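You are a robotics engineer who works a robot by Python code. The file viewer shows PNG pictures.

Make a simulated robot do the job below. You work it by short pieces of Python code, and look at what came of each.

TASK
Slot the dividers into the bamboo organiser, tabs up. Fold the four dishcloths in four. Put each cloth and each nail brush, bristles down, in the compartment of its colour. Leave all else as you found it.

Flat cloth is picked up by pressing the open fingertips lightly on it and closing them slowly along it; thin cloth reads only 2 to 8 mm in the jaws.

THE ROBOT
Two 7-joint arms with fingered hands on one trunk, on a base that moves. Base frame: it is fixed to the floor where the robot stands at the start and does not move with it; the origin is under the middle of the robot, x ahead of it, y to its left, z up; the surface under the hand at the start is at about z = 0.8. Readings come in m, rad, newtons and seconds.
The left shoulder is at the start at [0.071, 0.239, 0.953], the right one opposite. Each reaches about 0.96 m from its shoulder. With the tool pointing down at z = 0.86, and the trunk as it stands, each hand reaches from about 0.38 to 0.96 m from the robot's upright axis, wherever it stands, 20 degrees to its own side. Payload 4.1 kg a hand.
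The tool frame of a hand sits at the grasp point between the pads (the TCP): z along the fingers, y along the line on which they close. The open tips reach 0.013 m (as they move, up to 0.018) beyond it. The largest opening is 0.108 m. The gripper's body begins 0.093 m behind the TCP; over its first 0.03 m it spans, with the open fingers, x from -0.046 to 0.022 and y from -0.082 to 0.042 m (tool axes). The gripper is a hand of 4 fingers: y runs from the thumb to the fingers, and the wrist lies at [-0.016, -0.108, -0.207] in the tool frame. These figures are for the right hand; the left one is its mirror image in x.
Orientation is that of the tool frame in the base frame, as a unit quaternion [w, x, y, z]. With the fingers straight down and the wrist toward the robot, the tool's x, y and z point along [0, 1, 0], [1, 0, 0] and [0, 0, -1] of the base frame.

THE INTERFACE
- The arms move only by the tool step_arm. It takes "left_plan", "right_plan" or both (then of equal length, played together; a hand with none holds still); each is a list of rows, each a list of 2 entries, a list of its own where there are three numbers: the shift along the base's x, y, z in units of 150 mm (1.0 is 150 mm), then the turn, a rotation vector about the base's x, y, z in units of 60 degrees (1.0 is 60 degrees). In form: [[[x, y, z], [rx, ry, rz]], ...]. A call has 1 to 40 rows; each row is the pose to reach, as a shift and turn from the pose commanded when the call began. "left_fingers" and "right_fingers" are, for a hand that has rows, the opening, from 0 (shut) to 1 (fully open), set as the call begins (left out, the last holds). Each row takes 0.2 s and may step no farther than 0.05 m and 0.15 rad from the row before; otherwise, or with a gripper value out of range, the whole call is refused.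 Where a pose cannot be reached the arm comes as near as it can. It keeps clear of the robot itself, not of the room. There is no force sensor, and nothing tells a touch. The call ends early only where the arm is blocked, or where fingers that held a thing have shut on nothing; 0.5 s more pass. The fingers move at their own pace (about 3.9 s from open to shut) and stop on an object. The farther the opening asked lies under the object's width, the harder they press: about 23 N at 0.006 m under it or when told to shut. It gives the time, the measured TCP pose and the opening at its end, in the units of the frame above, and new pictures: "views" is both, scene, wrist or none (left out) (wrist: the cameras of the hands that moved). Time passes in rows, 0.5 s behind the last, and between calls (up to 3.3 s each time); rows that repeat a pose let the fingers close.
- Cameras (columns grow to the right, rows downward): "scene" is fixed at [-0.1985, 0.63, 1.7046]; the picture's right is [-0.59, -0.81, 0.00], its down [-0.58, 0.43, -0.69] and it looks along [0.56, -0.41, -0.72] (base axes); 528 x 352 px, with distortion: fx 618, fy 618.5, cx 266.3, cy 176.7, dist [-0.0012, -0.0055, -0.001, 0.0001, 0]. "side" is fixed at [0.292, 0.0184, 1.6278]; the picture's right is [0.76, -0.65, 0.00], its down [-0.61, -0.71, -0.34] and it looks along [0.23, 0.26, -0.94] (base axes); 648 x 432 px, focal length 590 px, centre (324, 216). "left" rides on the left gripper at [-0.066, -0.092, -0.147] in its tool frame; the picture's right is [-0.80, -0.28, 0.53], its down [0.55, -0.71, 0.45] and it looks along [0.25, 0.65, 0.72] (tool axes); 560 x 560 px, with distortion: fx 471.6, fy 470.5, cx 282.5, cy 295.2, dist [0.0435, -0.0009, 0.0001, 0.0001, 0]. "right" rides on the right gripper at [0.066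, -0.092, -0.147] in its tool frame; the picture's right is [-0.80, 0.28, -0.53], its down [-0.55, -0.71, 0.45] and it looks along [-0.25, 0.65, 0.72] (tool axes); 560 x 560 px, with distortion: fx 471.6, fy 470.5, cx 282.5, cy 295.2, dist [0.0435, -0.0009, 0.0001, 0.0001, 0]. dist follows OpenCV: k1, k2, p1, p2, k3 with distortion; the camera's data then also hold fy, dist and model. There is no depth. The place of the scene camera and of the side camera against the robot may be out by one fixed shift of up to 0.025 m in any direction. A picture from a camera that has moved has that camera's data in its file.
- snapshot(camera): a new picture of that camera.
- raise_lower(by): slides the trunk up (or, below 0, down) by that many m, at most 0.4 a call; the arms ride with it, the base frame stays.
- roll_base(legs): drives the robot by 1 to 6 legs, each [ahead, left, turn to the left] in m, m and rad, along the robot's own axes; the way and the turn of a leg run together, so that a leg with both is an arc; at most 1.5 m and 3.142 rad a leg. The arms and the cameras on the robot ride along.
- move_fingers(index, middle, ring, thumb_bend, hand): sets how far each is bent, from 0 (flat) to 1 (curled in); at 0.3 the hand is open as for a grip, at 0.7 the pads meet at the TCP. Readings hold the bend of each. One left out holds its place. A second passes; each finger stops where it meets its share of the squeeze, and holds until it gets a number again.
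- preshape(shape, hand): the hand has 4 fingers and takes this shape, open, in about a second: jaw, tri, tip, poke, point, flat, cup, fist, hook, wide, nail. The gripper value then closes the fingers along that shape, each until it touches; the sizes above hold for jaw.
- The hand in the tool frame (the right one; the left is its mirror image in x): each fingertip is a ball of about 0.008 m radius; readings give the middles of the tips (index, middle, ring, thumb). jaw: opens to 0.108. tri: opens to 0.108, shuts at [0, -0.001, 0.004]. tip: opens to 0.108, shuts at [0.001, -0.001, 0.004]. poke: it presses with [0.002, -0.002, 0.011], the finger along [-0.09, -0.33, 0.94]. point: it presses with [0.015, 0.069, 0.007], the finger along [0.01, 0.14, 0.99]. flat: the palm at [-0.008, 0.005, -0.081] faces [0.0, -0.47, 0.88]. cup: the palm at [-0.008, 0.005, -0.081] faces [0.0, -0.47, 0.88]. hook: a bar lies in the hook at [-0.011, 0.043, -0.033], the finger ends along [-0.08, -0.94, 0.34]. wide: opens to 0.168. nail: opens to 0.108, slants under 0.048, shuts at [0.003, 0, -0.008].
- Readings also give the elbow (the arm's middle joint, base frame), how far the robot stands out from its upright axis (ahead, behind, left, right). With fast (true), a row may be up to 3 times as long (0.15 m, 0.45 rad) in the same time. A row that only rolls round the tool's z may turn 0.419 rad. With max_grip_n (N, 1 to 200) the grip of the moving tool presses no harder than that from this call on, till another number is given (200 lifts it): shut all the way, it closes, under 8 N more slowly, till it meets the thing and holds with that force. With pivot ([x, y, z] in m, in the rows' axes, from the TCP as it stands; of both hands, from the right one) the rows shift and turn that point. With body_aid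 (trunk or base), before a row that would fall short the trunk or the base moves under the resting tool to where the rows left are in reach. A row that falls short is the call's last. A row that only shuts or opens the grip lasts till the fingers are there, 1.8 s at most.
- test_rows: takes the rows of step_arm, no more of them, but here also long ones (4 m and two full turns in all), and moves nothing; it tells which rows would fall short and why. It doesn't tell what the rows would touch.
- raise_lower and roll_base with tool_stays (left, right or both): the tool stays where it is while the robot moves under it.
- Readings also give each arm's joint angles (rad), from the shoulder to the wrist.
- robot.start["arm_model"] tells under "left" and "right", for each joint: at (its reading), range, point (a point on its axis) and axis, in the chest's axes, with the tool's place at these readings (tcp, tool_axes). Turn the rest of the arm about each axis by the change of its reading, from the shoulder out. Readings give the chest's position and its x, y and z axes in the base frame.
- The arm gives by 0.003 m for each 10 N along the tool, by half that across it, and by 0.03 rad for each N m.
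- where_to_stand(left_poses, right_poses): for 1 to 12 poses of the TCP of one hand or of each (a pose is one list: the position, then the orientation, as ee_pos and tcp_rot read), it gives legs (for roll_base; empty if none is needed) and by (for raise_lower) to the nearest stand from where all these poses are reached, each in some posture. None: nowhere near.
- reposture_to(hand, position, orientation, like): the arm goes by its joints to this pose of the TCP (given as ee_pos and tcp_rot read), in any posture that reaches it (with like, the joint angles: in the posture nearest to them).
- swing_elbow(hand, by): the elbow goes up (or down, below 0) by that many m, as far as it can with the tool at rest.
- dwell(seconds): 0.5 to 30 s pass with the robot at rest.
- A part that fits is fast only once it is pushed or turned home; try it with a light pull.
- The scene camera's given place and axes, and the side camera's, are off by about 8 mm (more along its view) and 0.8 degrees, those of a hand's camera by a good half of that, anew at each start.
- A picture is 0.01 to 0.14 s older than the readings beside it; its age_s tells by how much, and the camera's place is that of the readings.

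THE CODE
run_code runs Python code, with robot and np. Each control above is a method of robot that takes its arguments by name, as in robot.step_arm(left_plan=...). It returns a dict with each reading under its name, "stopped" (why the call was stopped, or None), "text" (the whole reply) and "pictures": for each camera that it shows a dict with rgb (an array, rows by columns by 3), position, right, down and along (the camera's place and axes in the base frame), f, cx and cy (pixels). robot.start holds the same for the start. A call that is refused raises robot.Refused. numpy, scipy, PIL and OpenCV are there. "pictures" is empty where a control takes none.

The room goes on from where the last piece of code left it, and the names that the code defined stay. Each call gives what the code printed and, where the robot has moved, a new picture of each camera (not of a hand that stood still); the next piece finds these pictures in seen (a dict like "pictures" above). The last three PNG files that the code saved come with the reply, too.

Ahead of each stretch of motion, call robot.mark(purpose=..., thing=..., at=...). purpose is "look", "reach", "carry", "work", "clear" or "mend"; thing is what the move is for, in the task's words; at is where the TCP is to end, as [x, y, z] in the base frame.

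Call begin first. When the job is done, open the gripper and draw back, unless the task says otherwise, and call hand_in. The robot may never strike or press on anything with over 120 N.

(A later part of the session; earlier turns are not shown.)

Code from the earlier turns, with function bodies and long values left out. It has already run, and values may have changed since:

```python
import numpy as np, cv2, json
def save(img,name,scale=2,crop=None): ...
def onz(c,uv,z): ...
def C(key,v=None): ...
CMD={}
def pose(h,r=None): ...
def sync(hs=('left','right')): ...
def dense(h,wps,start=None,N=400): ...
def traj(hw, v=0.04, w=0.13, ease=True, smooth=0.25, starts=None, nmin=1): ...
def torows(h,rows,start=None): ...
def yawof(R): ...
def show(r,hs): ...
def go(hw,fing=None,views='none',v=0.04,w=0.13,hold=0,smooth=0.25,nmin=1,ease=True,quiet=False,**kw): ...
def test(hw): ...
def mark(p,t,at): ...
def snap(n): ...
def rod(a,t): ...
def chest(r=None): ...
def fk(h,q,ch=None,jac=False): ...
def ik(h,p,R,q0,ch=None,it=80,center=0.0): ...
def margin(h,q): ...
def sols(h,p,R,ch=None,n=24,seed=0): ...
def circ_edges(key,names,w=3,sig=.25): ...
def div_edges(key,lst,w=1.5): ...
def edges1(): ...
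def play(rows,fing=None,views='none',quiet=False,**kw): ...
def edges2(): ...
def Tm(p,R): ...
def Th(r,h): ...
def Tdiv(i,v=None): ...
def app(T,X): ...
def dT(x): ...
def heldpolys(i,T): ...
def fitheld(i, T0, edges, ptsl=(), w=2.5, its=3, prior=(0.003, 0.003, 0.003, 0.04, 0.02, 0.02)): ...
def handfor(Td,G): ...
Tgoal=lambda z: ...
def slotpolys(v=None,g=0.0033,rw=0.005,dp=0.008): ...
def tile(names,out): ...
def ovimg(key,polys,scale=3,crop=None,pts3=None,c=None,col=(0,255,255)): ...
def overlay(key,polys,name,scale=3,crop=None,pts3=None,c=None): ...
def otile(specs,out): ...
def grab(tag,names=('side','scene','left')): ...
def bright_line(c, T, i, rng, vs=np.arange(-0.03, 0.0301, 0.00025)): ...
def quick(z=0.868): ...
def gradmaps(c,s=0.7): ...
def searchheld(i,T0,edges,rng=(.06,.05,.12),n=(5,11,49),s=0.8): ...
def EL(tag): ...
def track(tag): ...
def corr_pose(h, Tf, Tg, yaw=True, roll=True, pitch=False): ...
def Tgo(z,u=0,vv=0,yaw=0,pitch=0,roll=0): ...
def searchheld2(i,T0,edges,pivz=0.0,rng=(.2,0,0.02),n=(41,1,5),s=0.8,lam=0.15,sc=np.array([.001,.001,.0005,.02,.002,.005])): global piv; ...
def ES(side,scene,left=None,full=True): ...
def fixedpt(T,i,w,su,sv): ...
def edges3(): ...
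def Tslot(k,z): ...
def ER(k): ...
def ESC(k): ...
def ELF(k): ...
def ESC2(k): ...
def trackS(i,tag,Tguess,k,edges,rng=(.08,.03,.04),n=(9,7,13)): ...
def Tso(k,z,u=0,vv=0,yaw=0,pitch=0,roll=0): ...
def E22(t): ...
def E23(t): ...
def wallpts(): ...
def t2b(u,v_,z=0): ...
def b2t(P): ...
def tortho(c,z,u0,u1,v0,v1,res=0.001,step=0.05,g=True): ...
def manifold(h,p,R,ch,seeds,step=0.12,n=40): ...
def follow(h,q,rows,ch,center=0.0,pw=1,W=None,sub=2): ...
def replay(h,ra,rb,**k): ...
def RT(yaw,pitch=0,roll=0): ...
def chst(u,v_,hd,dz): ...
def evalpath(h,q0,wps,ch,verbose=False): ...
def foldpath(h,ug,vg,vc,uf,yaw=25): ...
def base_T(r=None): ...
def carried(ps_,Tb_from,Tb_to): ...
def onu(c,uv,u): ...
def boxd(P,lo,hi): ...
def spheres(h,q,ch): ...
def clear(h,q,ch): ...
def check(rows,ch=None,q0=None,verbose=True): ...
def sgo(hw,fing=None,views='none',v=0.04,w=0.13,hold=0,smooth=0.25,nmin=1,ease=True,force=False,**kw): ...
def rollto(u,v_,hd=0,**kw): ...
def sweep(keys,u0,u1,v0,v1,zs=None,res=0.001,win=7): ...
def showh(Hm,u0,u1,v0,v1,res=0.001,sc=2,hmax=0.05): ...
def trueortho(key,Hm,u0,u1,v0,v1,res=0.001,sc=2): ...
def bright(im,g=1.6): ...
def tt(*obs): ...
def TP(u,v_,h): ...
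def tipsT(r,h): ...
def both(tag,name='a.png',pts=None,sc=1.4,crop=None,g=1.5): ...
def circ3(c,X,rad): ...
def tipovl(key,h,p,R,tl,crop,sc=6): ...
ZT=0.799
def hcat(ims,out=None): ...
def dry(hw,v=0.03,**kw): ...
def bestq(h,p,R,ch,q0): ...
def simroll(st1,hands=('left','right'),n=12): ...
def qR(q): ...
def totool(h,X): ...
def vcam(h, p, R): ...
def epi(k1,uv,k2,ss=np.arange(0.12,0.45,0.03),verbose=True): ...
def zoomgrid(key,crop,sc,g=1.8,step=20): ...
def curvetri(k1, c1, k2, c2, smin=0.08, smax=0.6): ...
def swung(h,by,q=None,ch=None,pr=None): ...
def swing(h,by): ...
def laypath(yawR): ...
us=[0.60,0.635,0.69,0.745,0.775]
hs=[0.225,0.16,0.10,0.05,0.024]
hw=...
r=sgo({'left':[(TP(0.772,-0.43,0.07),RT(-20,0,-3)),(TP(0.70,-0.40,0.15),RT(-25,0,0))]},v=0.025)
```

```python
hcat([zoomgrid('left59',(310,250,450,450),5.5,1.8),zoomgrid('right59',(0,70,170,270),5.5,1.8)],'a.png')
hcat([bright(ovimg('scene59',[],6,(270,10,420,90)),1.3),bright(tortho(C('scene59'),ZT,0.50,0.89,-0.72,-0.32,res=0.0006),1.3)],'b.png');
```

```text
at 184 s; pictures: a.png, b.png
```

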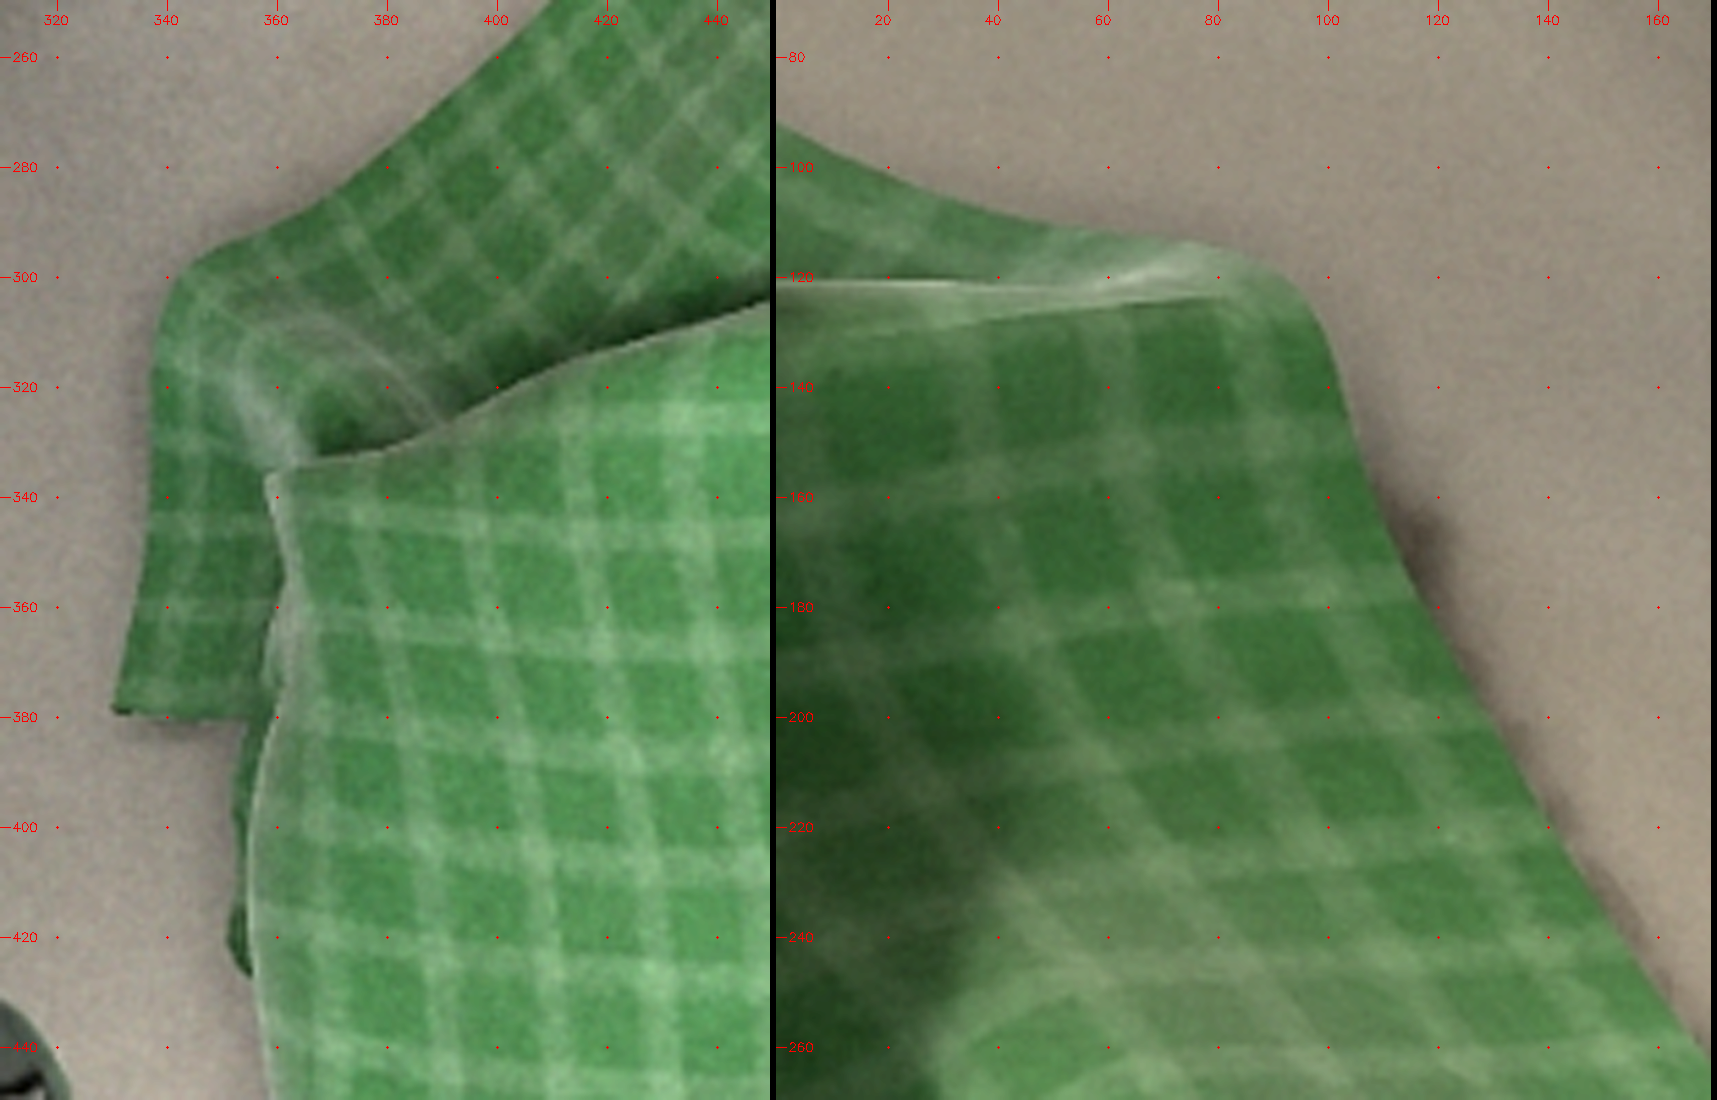

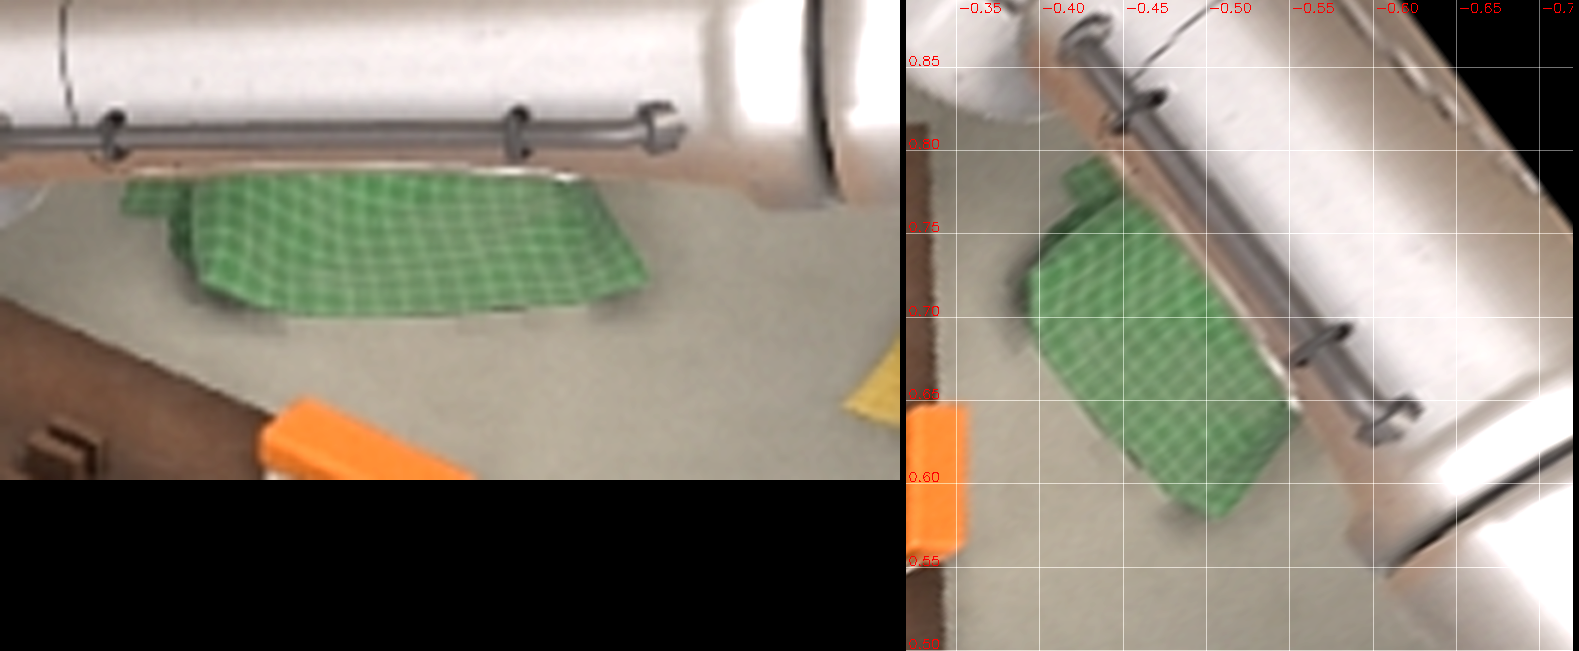

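```python
hcat([zoomgrid('left59',(330,400,560,540),5,1.8)],'a.png')
for uv in((365,485),(420,496),(490,500),(555,503)):
    curvetri('left59',[uv],'scene59',[(303,56.5),(310,60.5),(320,62.5),(345,62),(368,60),(378,57.3)],0.15,0.4)
tt(('left59',(365,485)),('scene59',(303.2,56.8))); tt(('left59',(330.5,379)),('scene59',(290.3,44.5)))
print(b2t(onz(C('scene59'),np.array([378,57.3]),ZT)))
```

```text
(365, 485) [ 0.711 -0.376  0.015] res 0.1 toolL [ 0.026 -0.001  0.135]
(420, 496) [ 0.687 -0.392  0.003] res 0.1 toolL [ 0.002 -0.016  0.146]
(490, 500) [ 0.658 -0.415  0.001] res 0.2 toolL [-0.031 -0.033  0.149]
(555, 503) [ 0.635 -0.434  0.001] res 0.1 toolL [-0.058 -0.046  0.149]
[ 0.7122 -0.3757  0.015 ] [array([-2.1, -1. ]), array([0.4, 0.3])]
[ 0.7812 -0.4115  0.0041] [array([-0., -0.]), array([0., 0.])]
[ 0.5764 -0.506   0.799 ]
at 184 s; pictures: a.png
```

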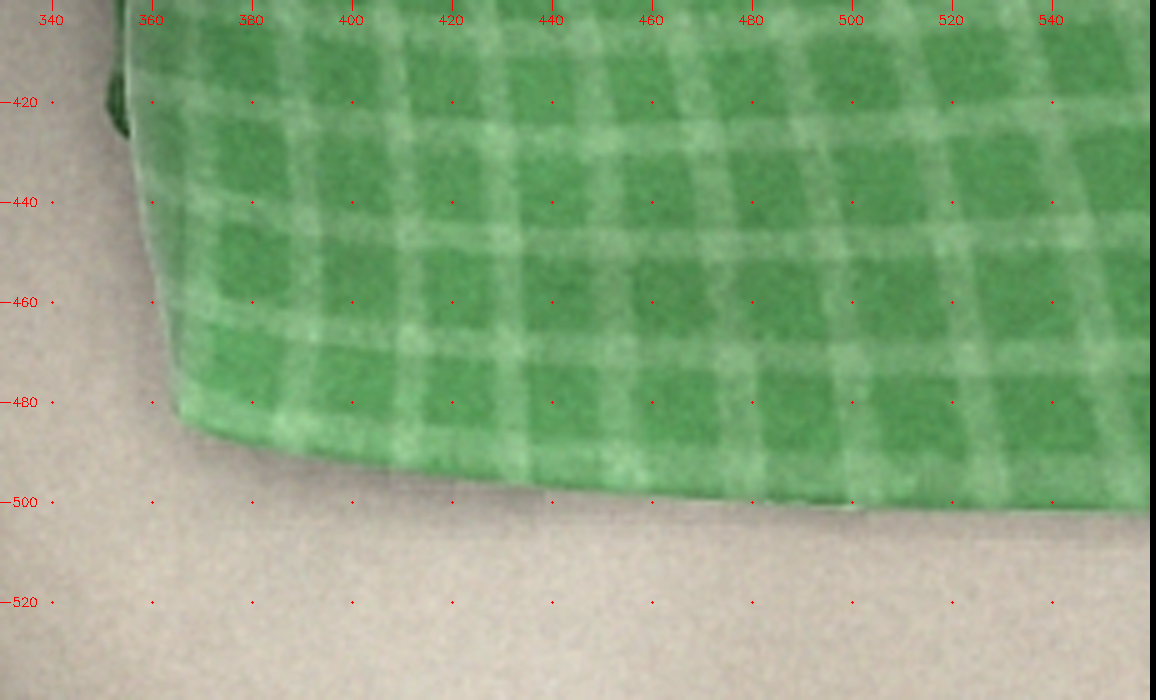

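```python
def thumbat(h,u,v_,R,op,z=0.8135):
    # TCP position that puts the thumb tip over (u,v) at opening op
    y=0.008+0.054*op; p=TP(u,v_,0)-R@np.array([0,-y,0.003]); p[2]=z; return p
Rl=RT(-22); pC=thumbat('left',0.776,-0.437,Rl,0.35)
mark('reach','green dishcloth',pC)
r=sgo({'left':[(pC+Rl@[0,0.014,-0.04],Rl)]},fing={'left':0.35},v=0.03)
grab('60',('left','right')); both('60',sc=1.6,pts=[TP(0.776,-0.437,0.002),TP(0.7812,-0.4115,0.004)])
```

```text
left err 0.0 jm 0.54 {'back': 0.026, 'rack': 0.094} qend [ 1.07  0.6  -1.33  1.37  0.62 -0.99  1.23] elb [ 0.56 -0.1   1.12]
arm-arm 0.059 OK
left pos [ 0.9011 -0.2323  0.8535] err mm [-0.7 -0.4 -0. ] rot err [-0.     0.     0.001] w 0.0359 bend [0.56, 0.56, 0.95, 0.57] q [1.066, 0.599, -1.319, 1.384, 0.609, -1.002, 1.23] elbow [0.567, 0.049, 1.123]
t 186.2 stopped None
at 186 s; pictures: scene, left, side, a.png
```

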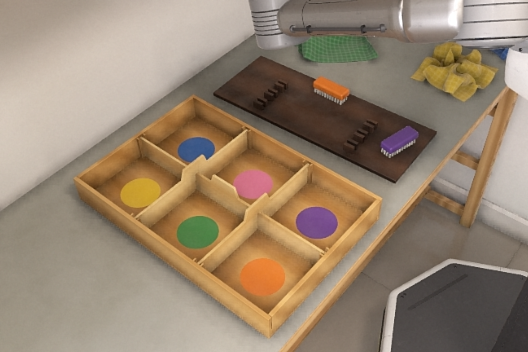

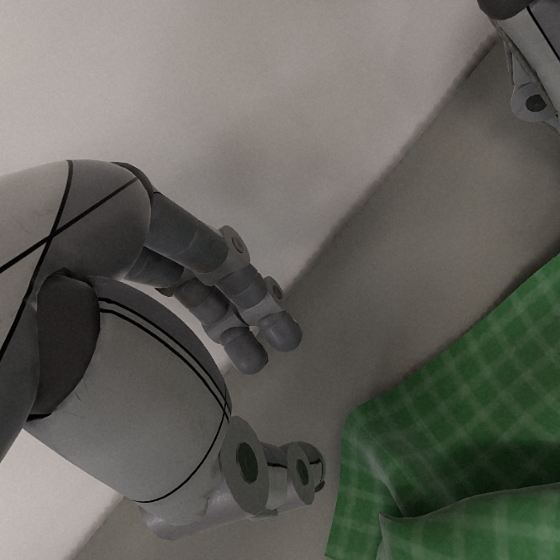

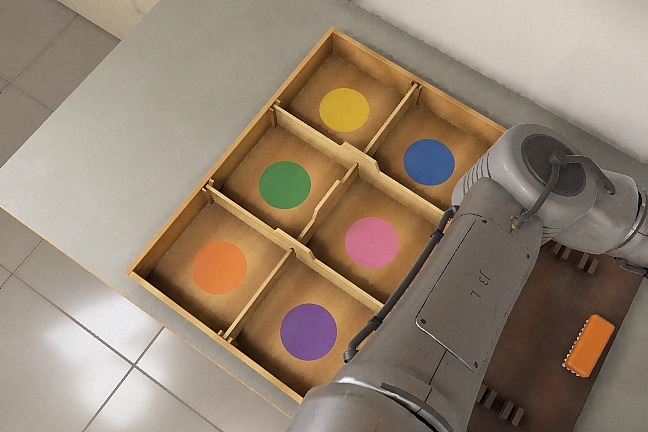

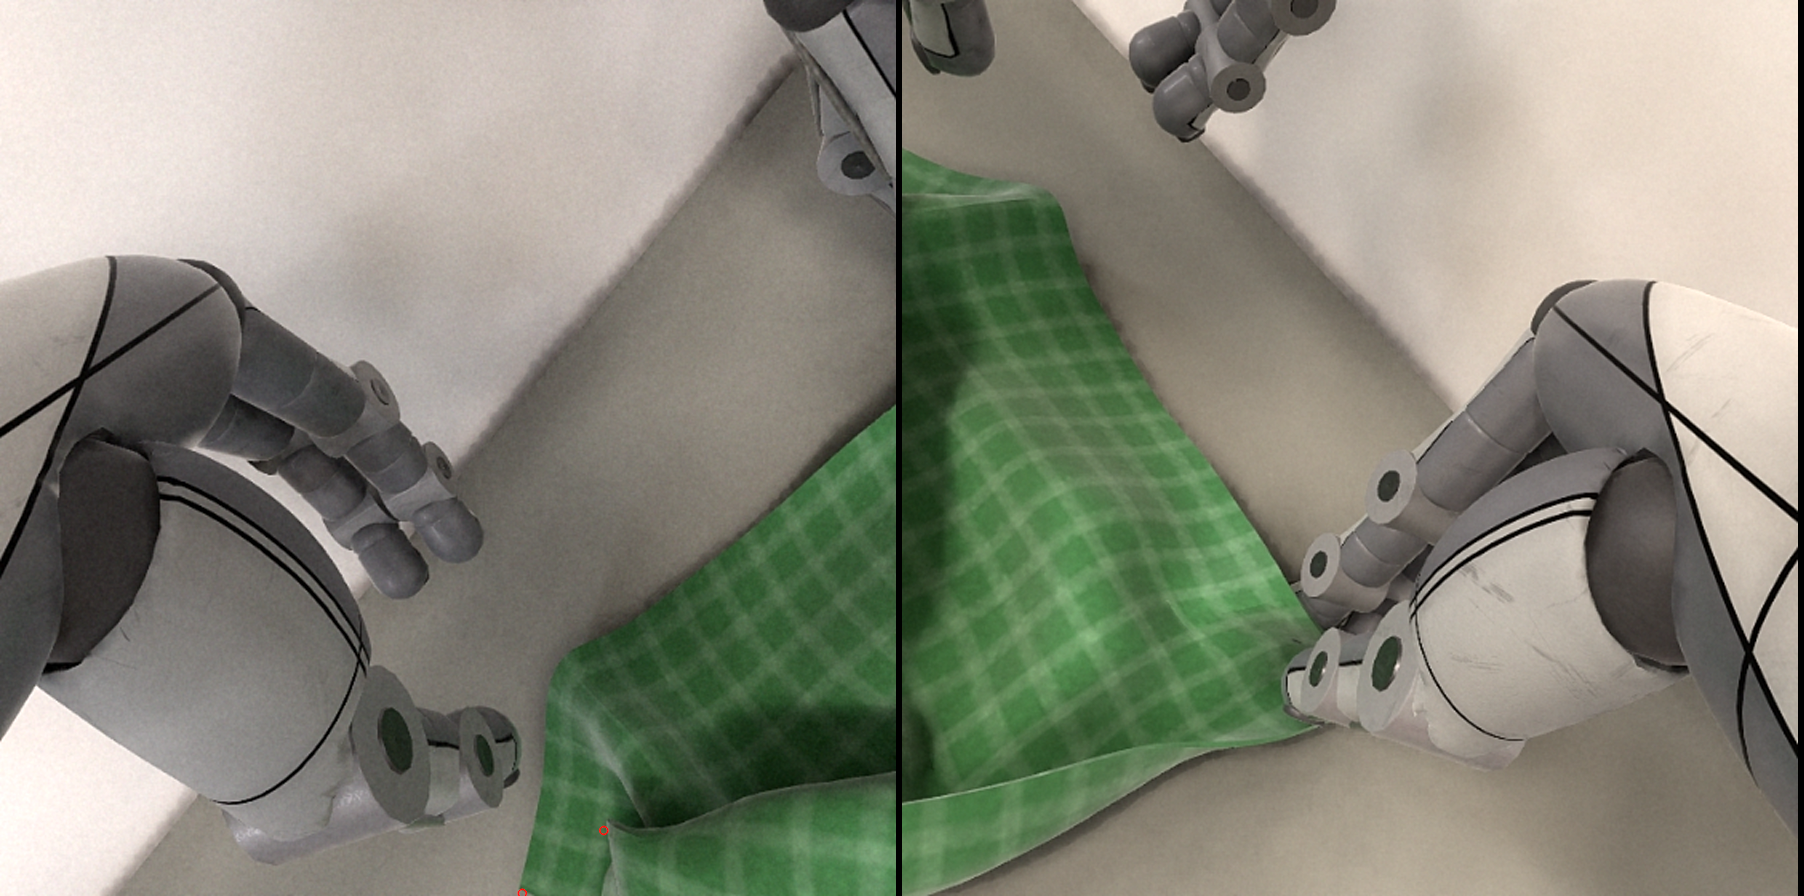

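```python
tt(('left59',(359,336)),('left60',(381,514)))
tt(('left59',(344,298)),('left60',(353,408)))
tt(('left59',(330.5,379)),('left60',(327,555)))
curvetri('left60',[(420,517),(470,497),(540,483)],'left59',[(359,336),(380,331),(410,315),(450,304),(500,288),(558,277)],0.1,0.3)
curvetri('left60',[(333,520),(340,470),(342,430),(380,397),(420,372)],'left59',[(330.5,379),(336,350),(337,320),(340,302),(344,298),(365,288),(390,269),(410,250),(450,205)],0.1,0.3);
```

```text
[ 0.7645 -0.446   0.0336] [array([-0.2,  0. ]), array([0.4, 0. ])]
[ 0.8052 -0.4645  0.0183] [array([-0.5,  0. ]), array([0.8, 0. ])]
[ 0.7827 -0.4115  0.0015] [array([0.3, 0. ]), array([-0.5, -0.1])]
(420, 517) [ 0.754 -0.455  0.035] res 0.1 toolL [-0.024 -0.054  0.019]
(470, 497) [ 0.748 -0.47   0.032] res 0.2 toolL [-0.041 -0.054  0.022]
(540, 483) [ 0.737 -0.487  0.028] res 0.1 toolL [-0.06  -0.058  0.026]
(333, 520) [ 0.79  -0.423  0.001] res 0.0 toolL [ 0.019 -0.033  0.053]
(340, 470) [ 0.787 -0.445  0.03 ] res 0.0 toolL [-0.003 -0.027  0.025]
(342, 430) [ 0.816 -0.451 -0.005] res 0.1 toolL [0.002 0.002 0.06 ]
(380, 397) [ 0.801 -0.475  0.014] res 0.2 toolL [-0.025 -0.003  0.04 ]
(420, 372) [ 0.797 -0.494  0.01 ] res 0.1 toolL [-0.045  0.     0.044]
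at 186 s; pictures: none, as the robot has not moved
```

```python
pC=thumbat('left',0.775,-0.435,Rl,0.35)
r=sgo({'left':[(pC+Rl@[0,0.008,-0.012],Rl),(pC,Rl,0.008)]},v=0.015,smooth=0.1)
mark('work','green dishcloth',TP(0.775,-0.607,0.088))
r=sgo({'right':[(TP(0.775,-0.607,0.088),RT(20,0,0))]},v=0.02)
grab('61',('left','right')); both('61',sc=1.6)
```

```text
left err 0.0 jm 0.98 {'back': 0.027, 'table': 0.064, 'rack': 0.064} qend [ 1.    0.58 -1.34  1.35  0.54 -0.95  1.26] elb [ 0.55 -0.09  1.1 ]
arm-arm 0.058 OK
left pos [ 0.8862 -0.2298  0.8136] err mm [-0.3 -1.4  0.1] rot err [-0.    -0.003 -0.   ] w 0.0359 bend [0.56, 0.56, 0.95, 0.57] q [1.011, 0.585, -1.347, 1.367, 0.536, -0.958, 1.278] elbow [0.557, 0.051, 1.101]
t 187.9 stopped None
right err 0.0 jm 0.6 {'back': 0.064, 'table': 0.078} qend [ 0.93  0.23 -0.57  1.13  0.72 -1.13 -0.03] elb [ 0.34 -0.68  1.05]
arm-arm 0.057 OK
right pos [ 0.9029 -0.392   0.8863] err mm [-0.4 -0.6 -0.7] rot err [ 0.002 -0.001 -0.001] w 0.0 bend [0.7, 0.7, 1.0, 0.7] q [0.918, 0.239, -0.565, 1.157, 0.71, -1.14, -0.026] elbow [0.496, -0.575, 1.049]
t 189.4 stopped None
at 190 s; pictures: scene, right, left, side, a.png
```

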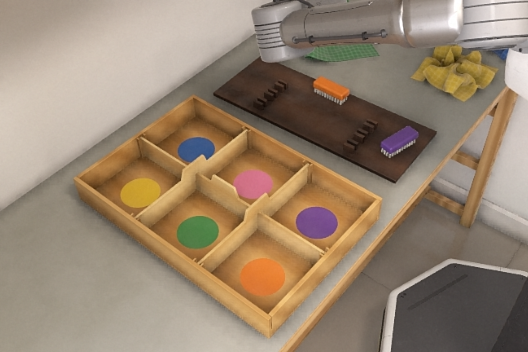

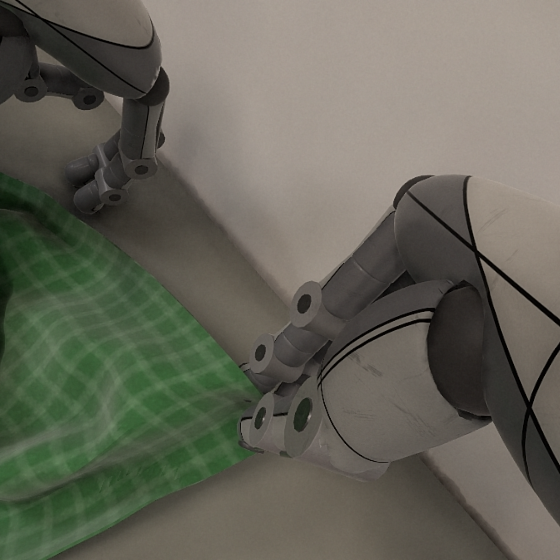

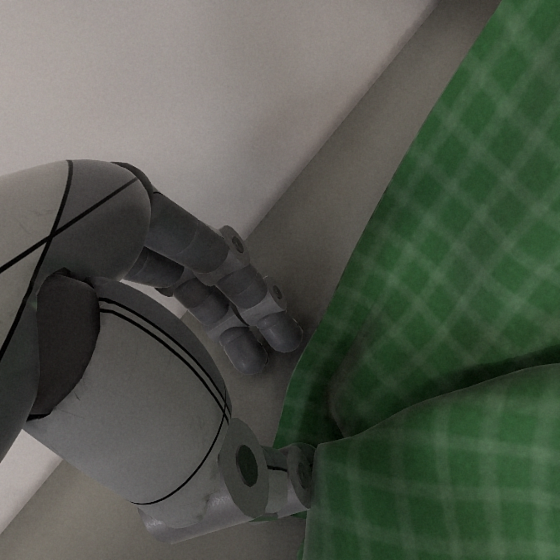

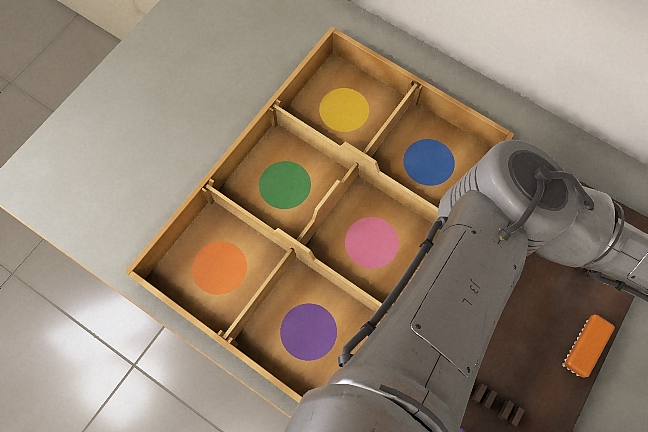

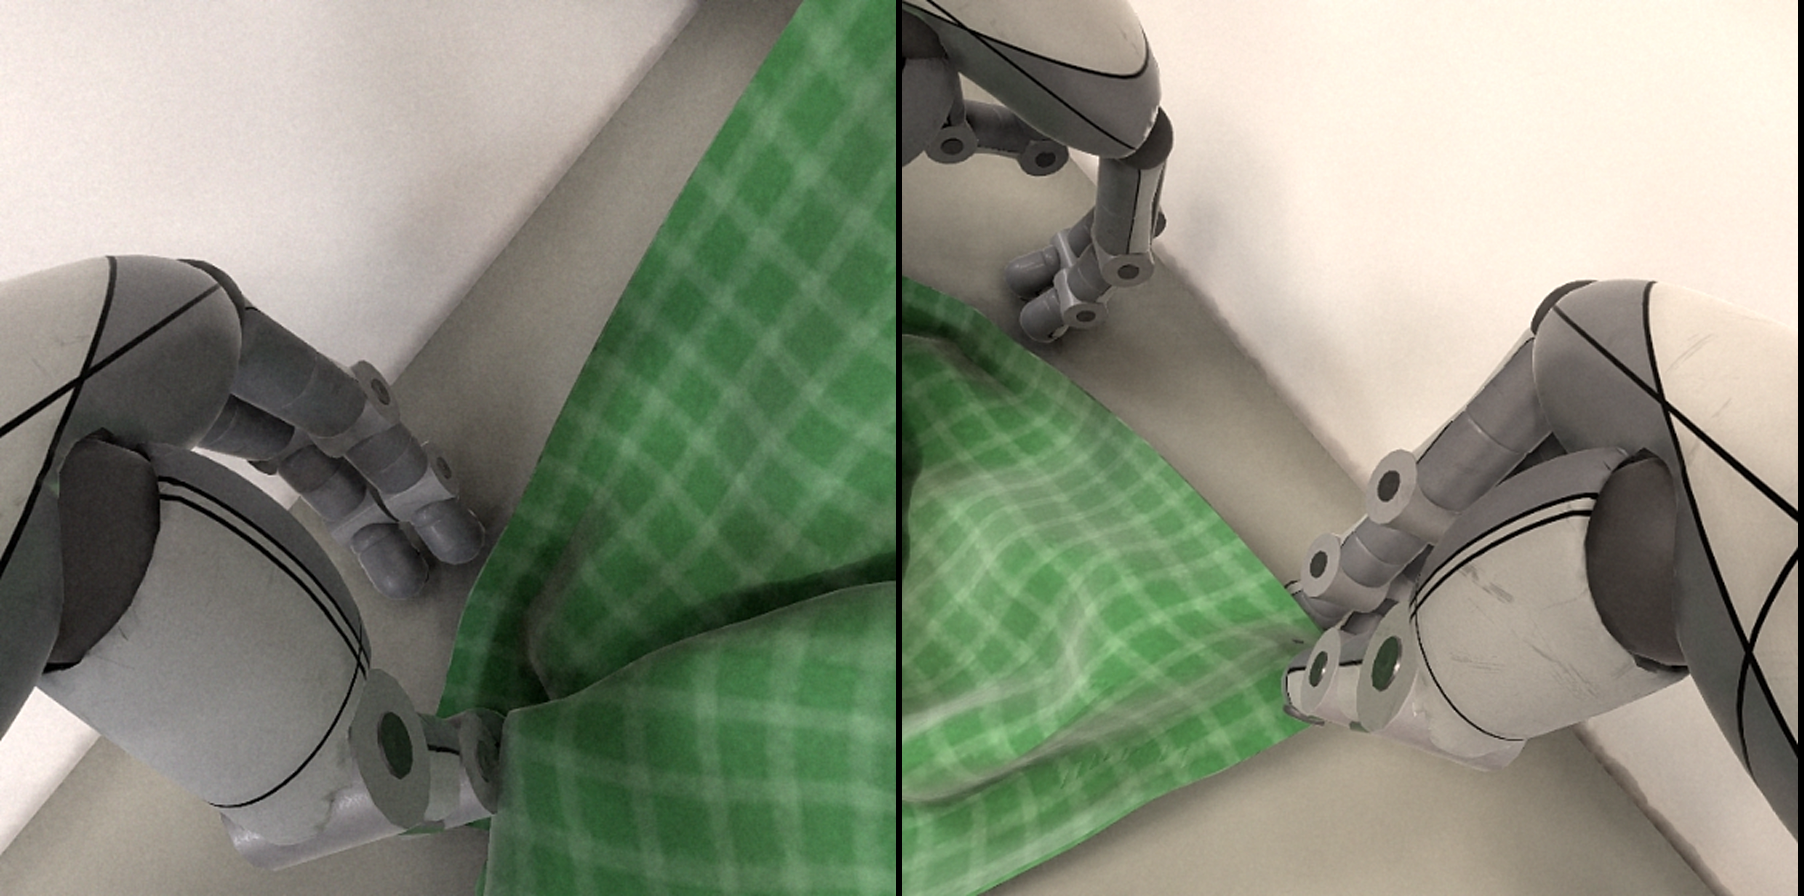

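```python
r=sgo({'right':[(TP(0.78,-0.587,0.138),RT(20,0,5))]},v=0.02)
grab('62',('left','right')); hcat([zoomgrid('left62',(200,260,440,540),3.5,2.0),zoomgrid('right62',(0,140,280,460),3,1.9)],'b.png');
```

```text
right err 0.0 jm 0.63 {'back': 0.058} qend [ 0.99  0.23 -0.52  1.15  0.79 -1.23  0.01] elb [ 0.36 -0.68  1.07]
arm-arm 0.073 OK
right pos [ 0.9031 -0.371   0.9365] err mm [ 0.  -0.2 -0.5] rot err [-0.005 -0.003 -0.002] w 0.0 bend [0.7, 0.7, 1.0, 0.7] q [0.984, 0.234, -0.517, 1.175, 0.784, -1.236, 0.014] elbow [0.511, -0.568, 1.071]
t 191.1 stopped None
at 191 s; pictures: scene, right, side, b.png
```

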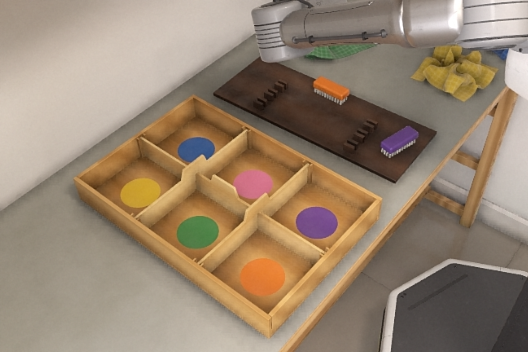

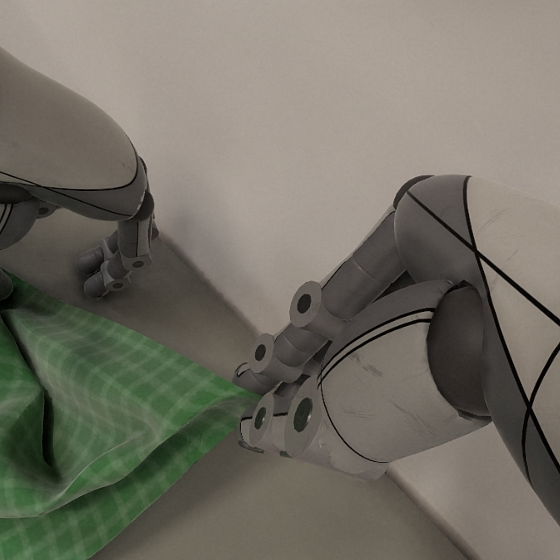

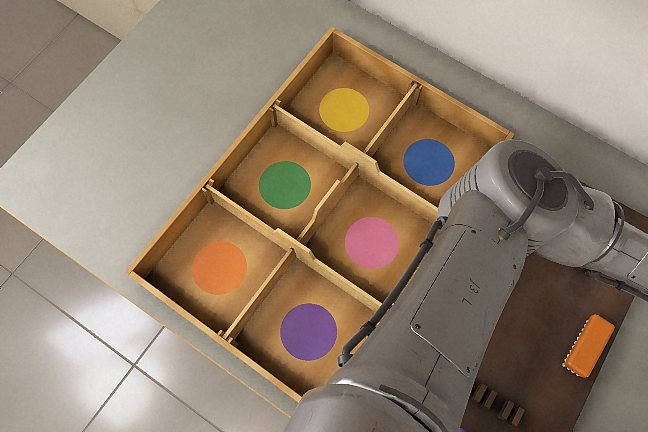

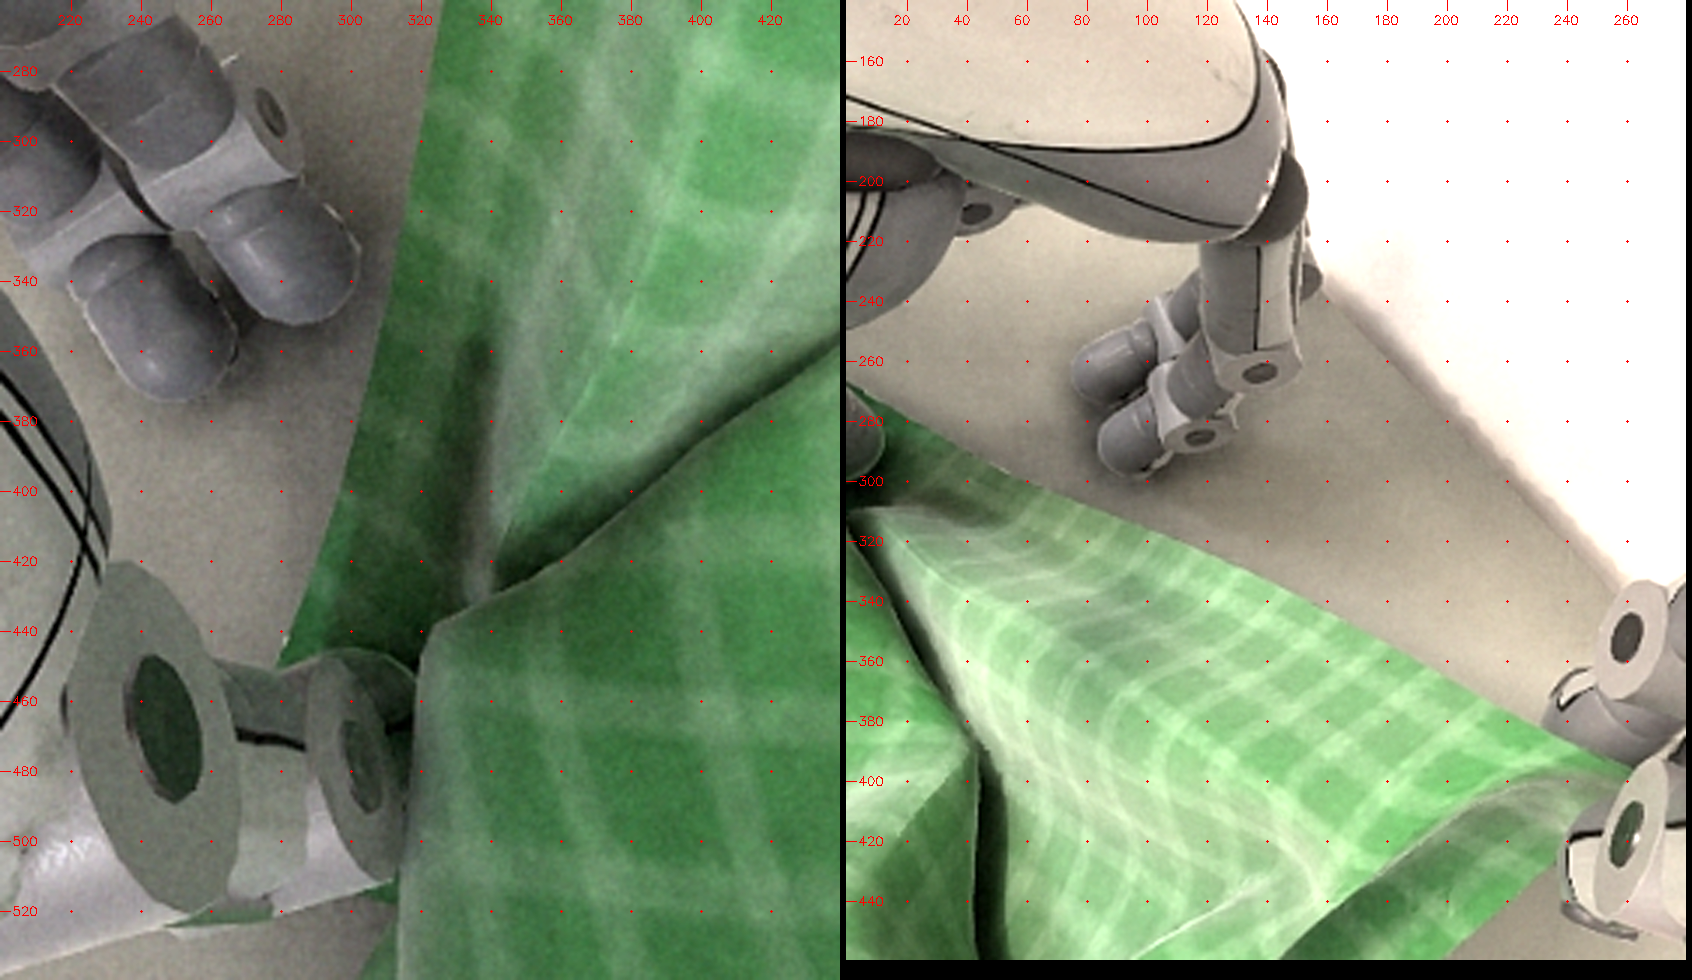

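```python
r=sgo({'left':[CMD['left']]},fing={'left':0},max_grip_n=10)
print(r['left_fingertips'])
grab('63',('left','right')); hcat([zoomgrid('left63',(200,260,440,540),3.5,2.0),zoomgrid('right63',(0,140,280,460),3,1.9)],'b.png');
hw={'left':[(TP(0.78,-0.425,0.12),RT(-20,0,-3)),(TP(0.70,-0.415,0.25),RT(-20,0,-5))],'right':[(TP(0.77,-0.607,0.165),RT(20,0,3)),(TP(0.70,-0.607,0.25),RT(20,0,5))]}
if not r['bad']: r=sgo(hw,v=0.03)
grab('64',('left','right','scene')); both('64',sc=1.6)
```

```text
left err 0.0 jm 0.98 {'back': 0.04, 'table': 0.064, 'rack': 0.064} qend [ 1.01  0.58 -1.35  1.35  0.54 -0.95  1.27] elb [ 0.55 -0.09  1.1 ]
arm-arm 0.102 OK
left pos [ 0.886  -0.2298  0.8136] err mm [-0.5 -1.4  0.1] rot err [0.    0.    0.001] w 0.0 bend [0.7, 0.72, 0.99, 0.68] q [1.011, 0.585, -1.347, 1.368, 0.538, -0.96, 1.278] elbow [0.557, 0.05, 1.101]
t 193.8 stopped None
[[-0.0097, 0.003, 0.0046], [0.0102, 0.0006, 0.0016], [0.0268, -0.0075, -0.0662], [-0.0013, -0.0104, 0.003]]
left err 0.0 jm 0.44 {'back': 0.042, 'shelf': 0.059, 'table': 0.072, 'rack': 0.067} qend [ 1.18  0.91 -1.15  2.07  0.81 -1.39  1.45] elb [ 0.57 -0.01  1.21]
right err 0.0 jm 0.45 {'side': 0.067, 'back': 0.059, 'shelf': 0.059} qend [ 0.94  0.38 -0.42  1.63  0.85 -1.56  0.19] elb [ 0.33 -0.74  1.07]
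arm-arm 0.086 OK
left pos [ 0.7823 -0.2251  1.0487] err mm [ 0.1 -0.5 -0.3] rot err [ 0.002 -0.004  0.004] w 0.0 bend [0.7, 0.72, 1.0, 0.68] q [1.176, 0.902, -1.14, 2.079, 0.798, -1.415, 1.454] elbow [0.555, 0.137, 1.213]
right pos [ 0.8305 -0.4107  1.0486] err mm [-0.2 -0.4 -0.4] rot err [-0.001 -0.001 -0.002] w 0.0 bend [0.7, 0.7, 1.0, 0.7] q [0.932, 0.377, -0.41, 1.641, 0.845, -1.567, 0.19] elbow [0.497, -0.628, 1.071]
t 196.6 stopped None
at 197 s; pictures: scene, right, left, side, b.png, a.png
```

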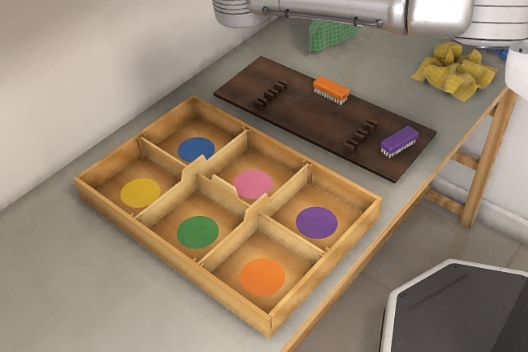

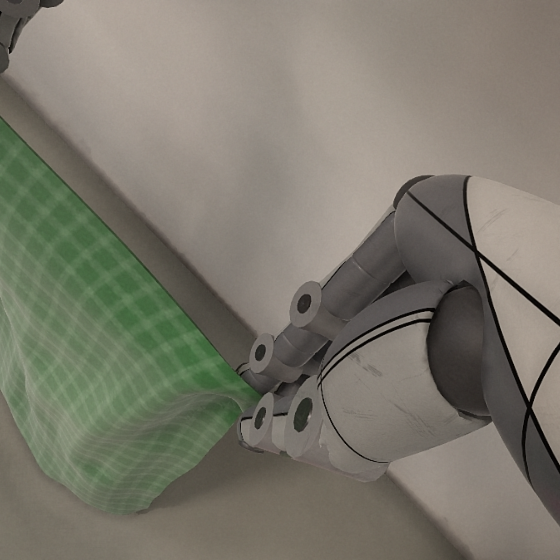

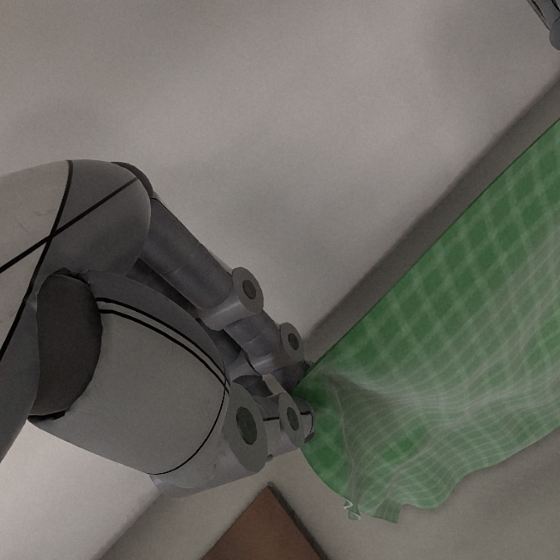

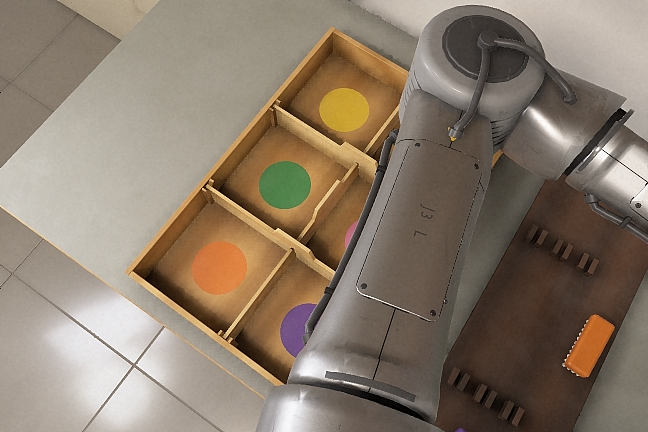

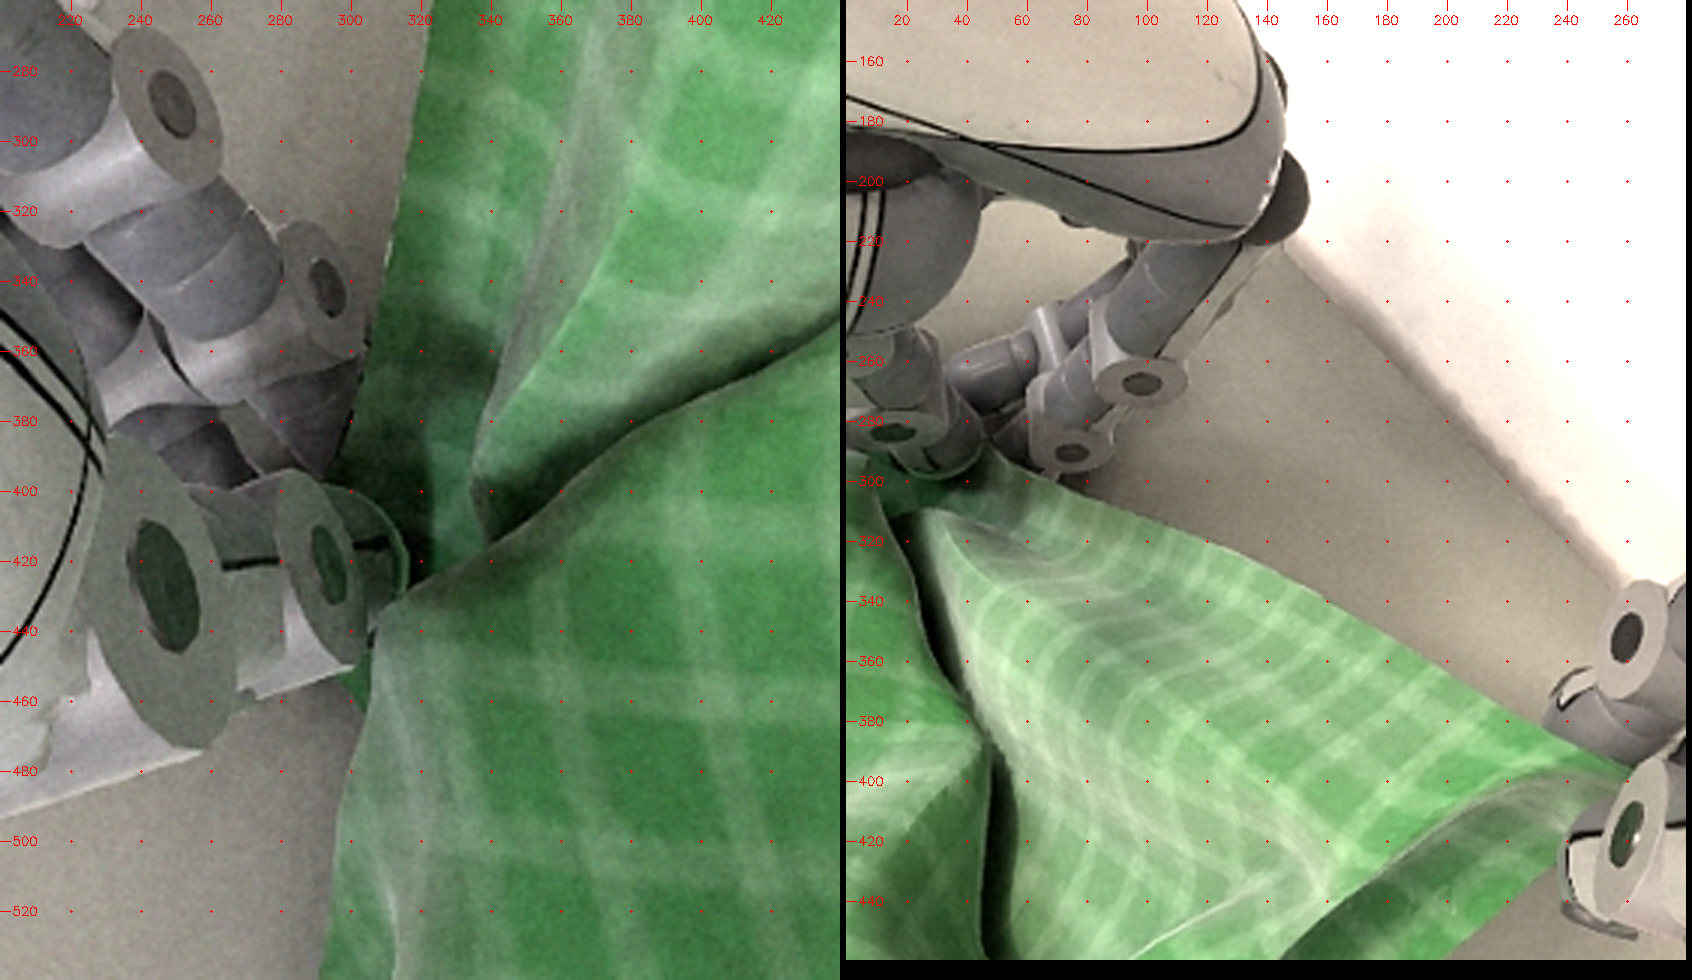

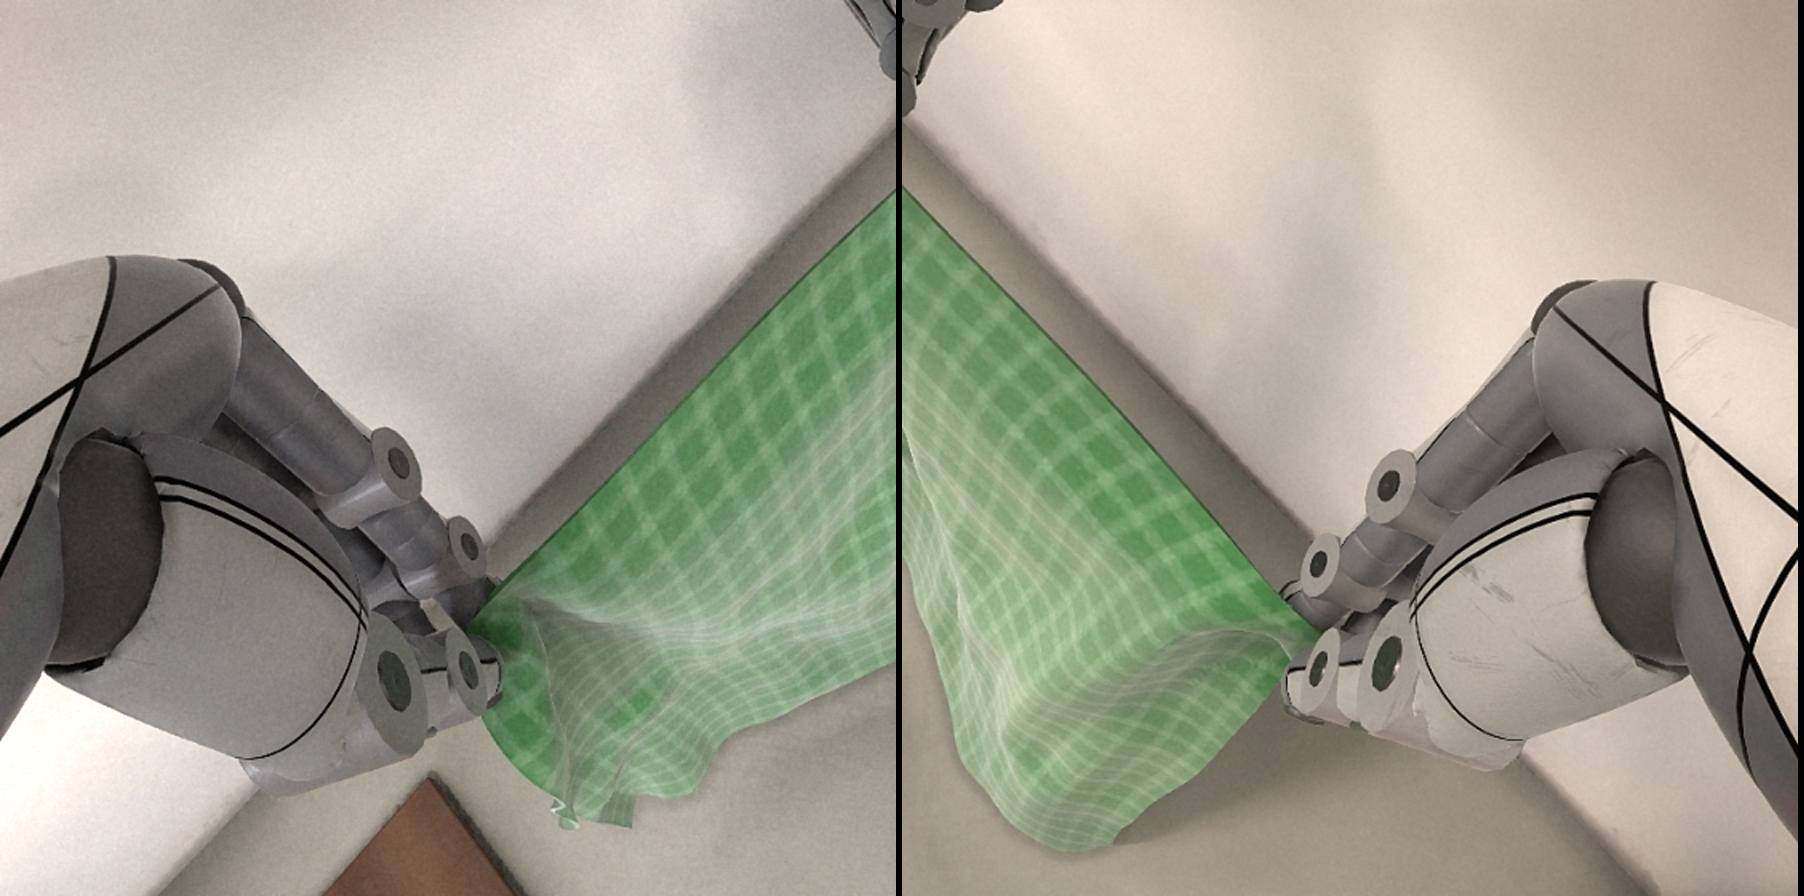

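```python
hcat([zoomgrid('left64',(300,420,560,540),5,1.6),zoomgrid('scene64',(295,10,375,65),7,1.3,10)],'a.png')
hcat([zoomgrid('right64',(0,380,260,540),5,1.5)],'b.png');
```

```text
at 197 s; pictures: a.png, b.png
```

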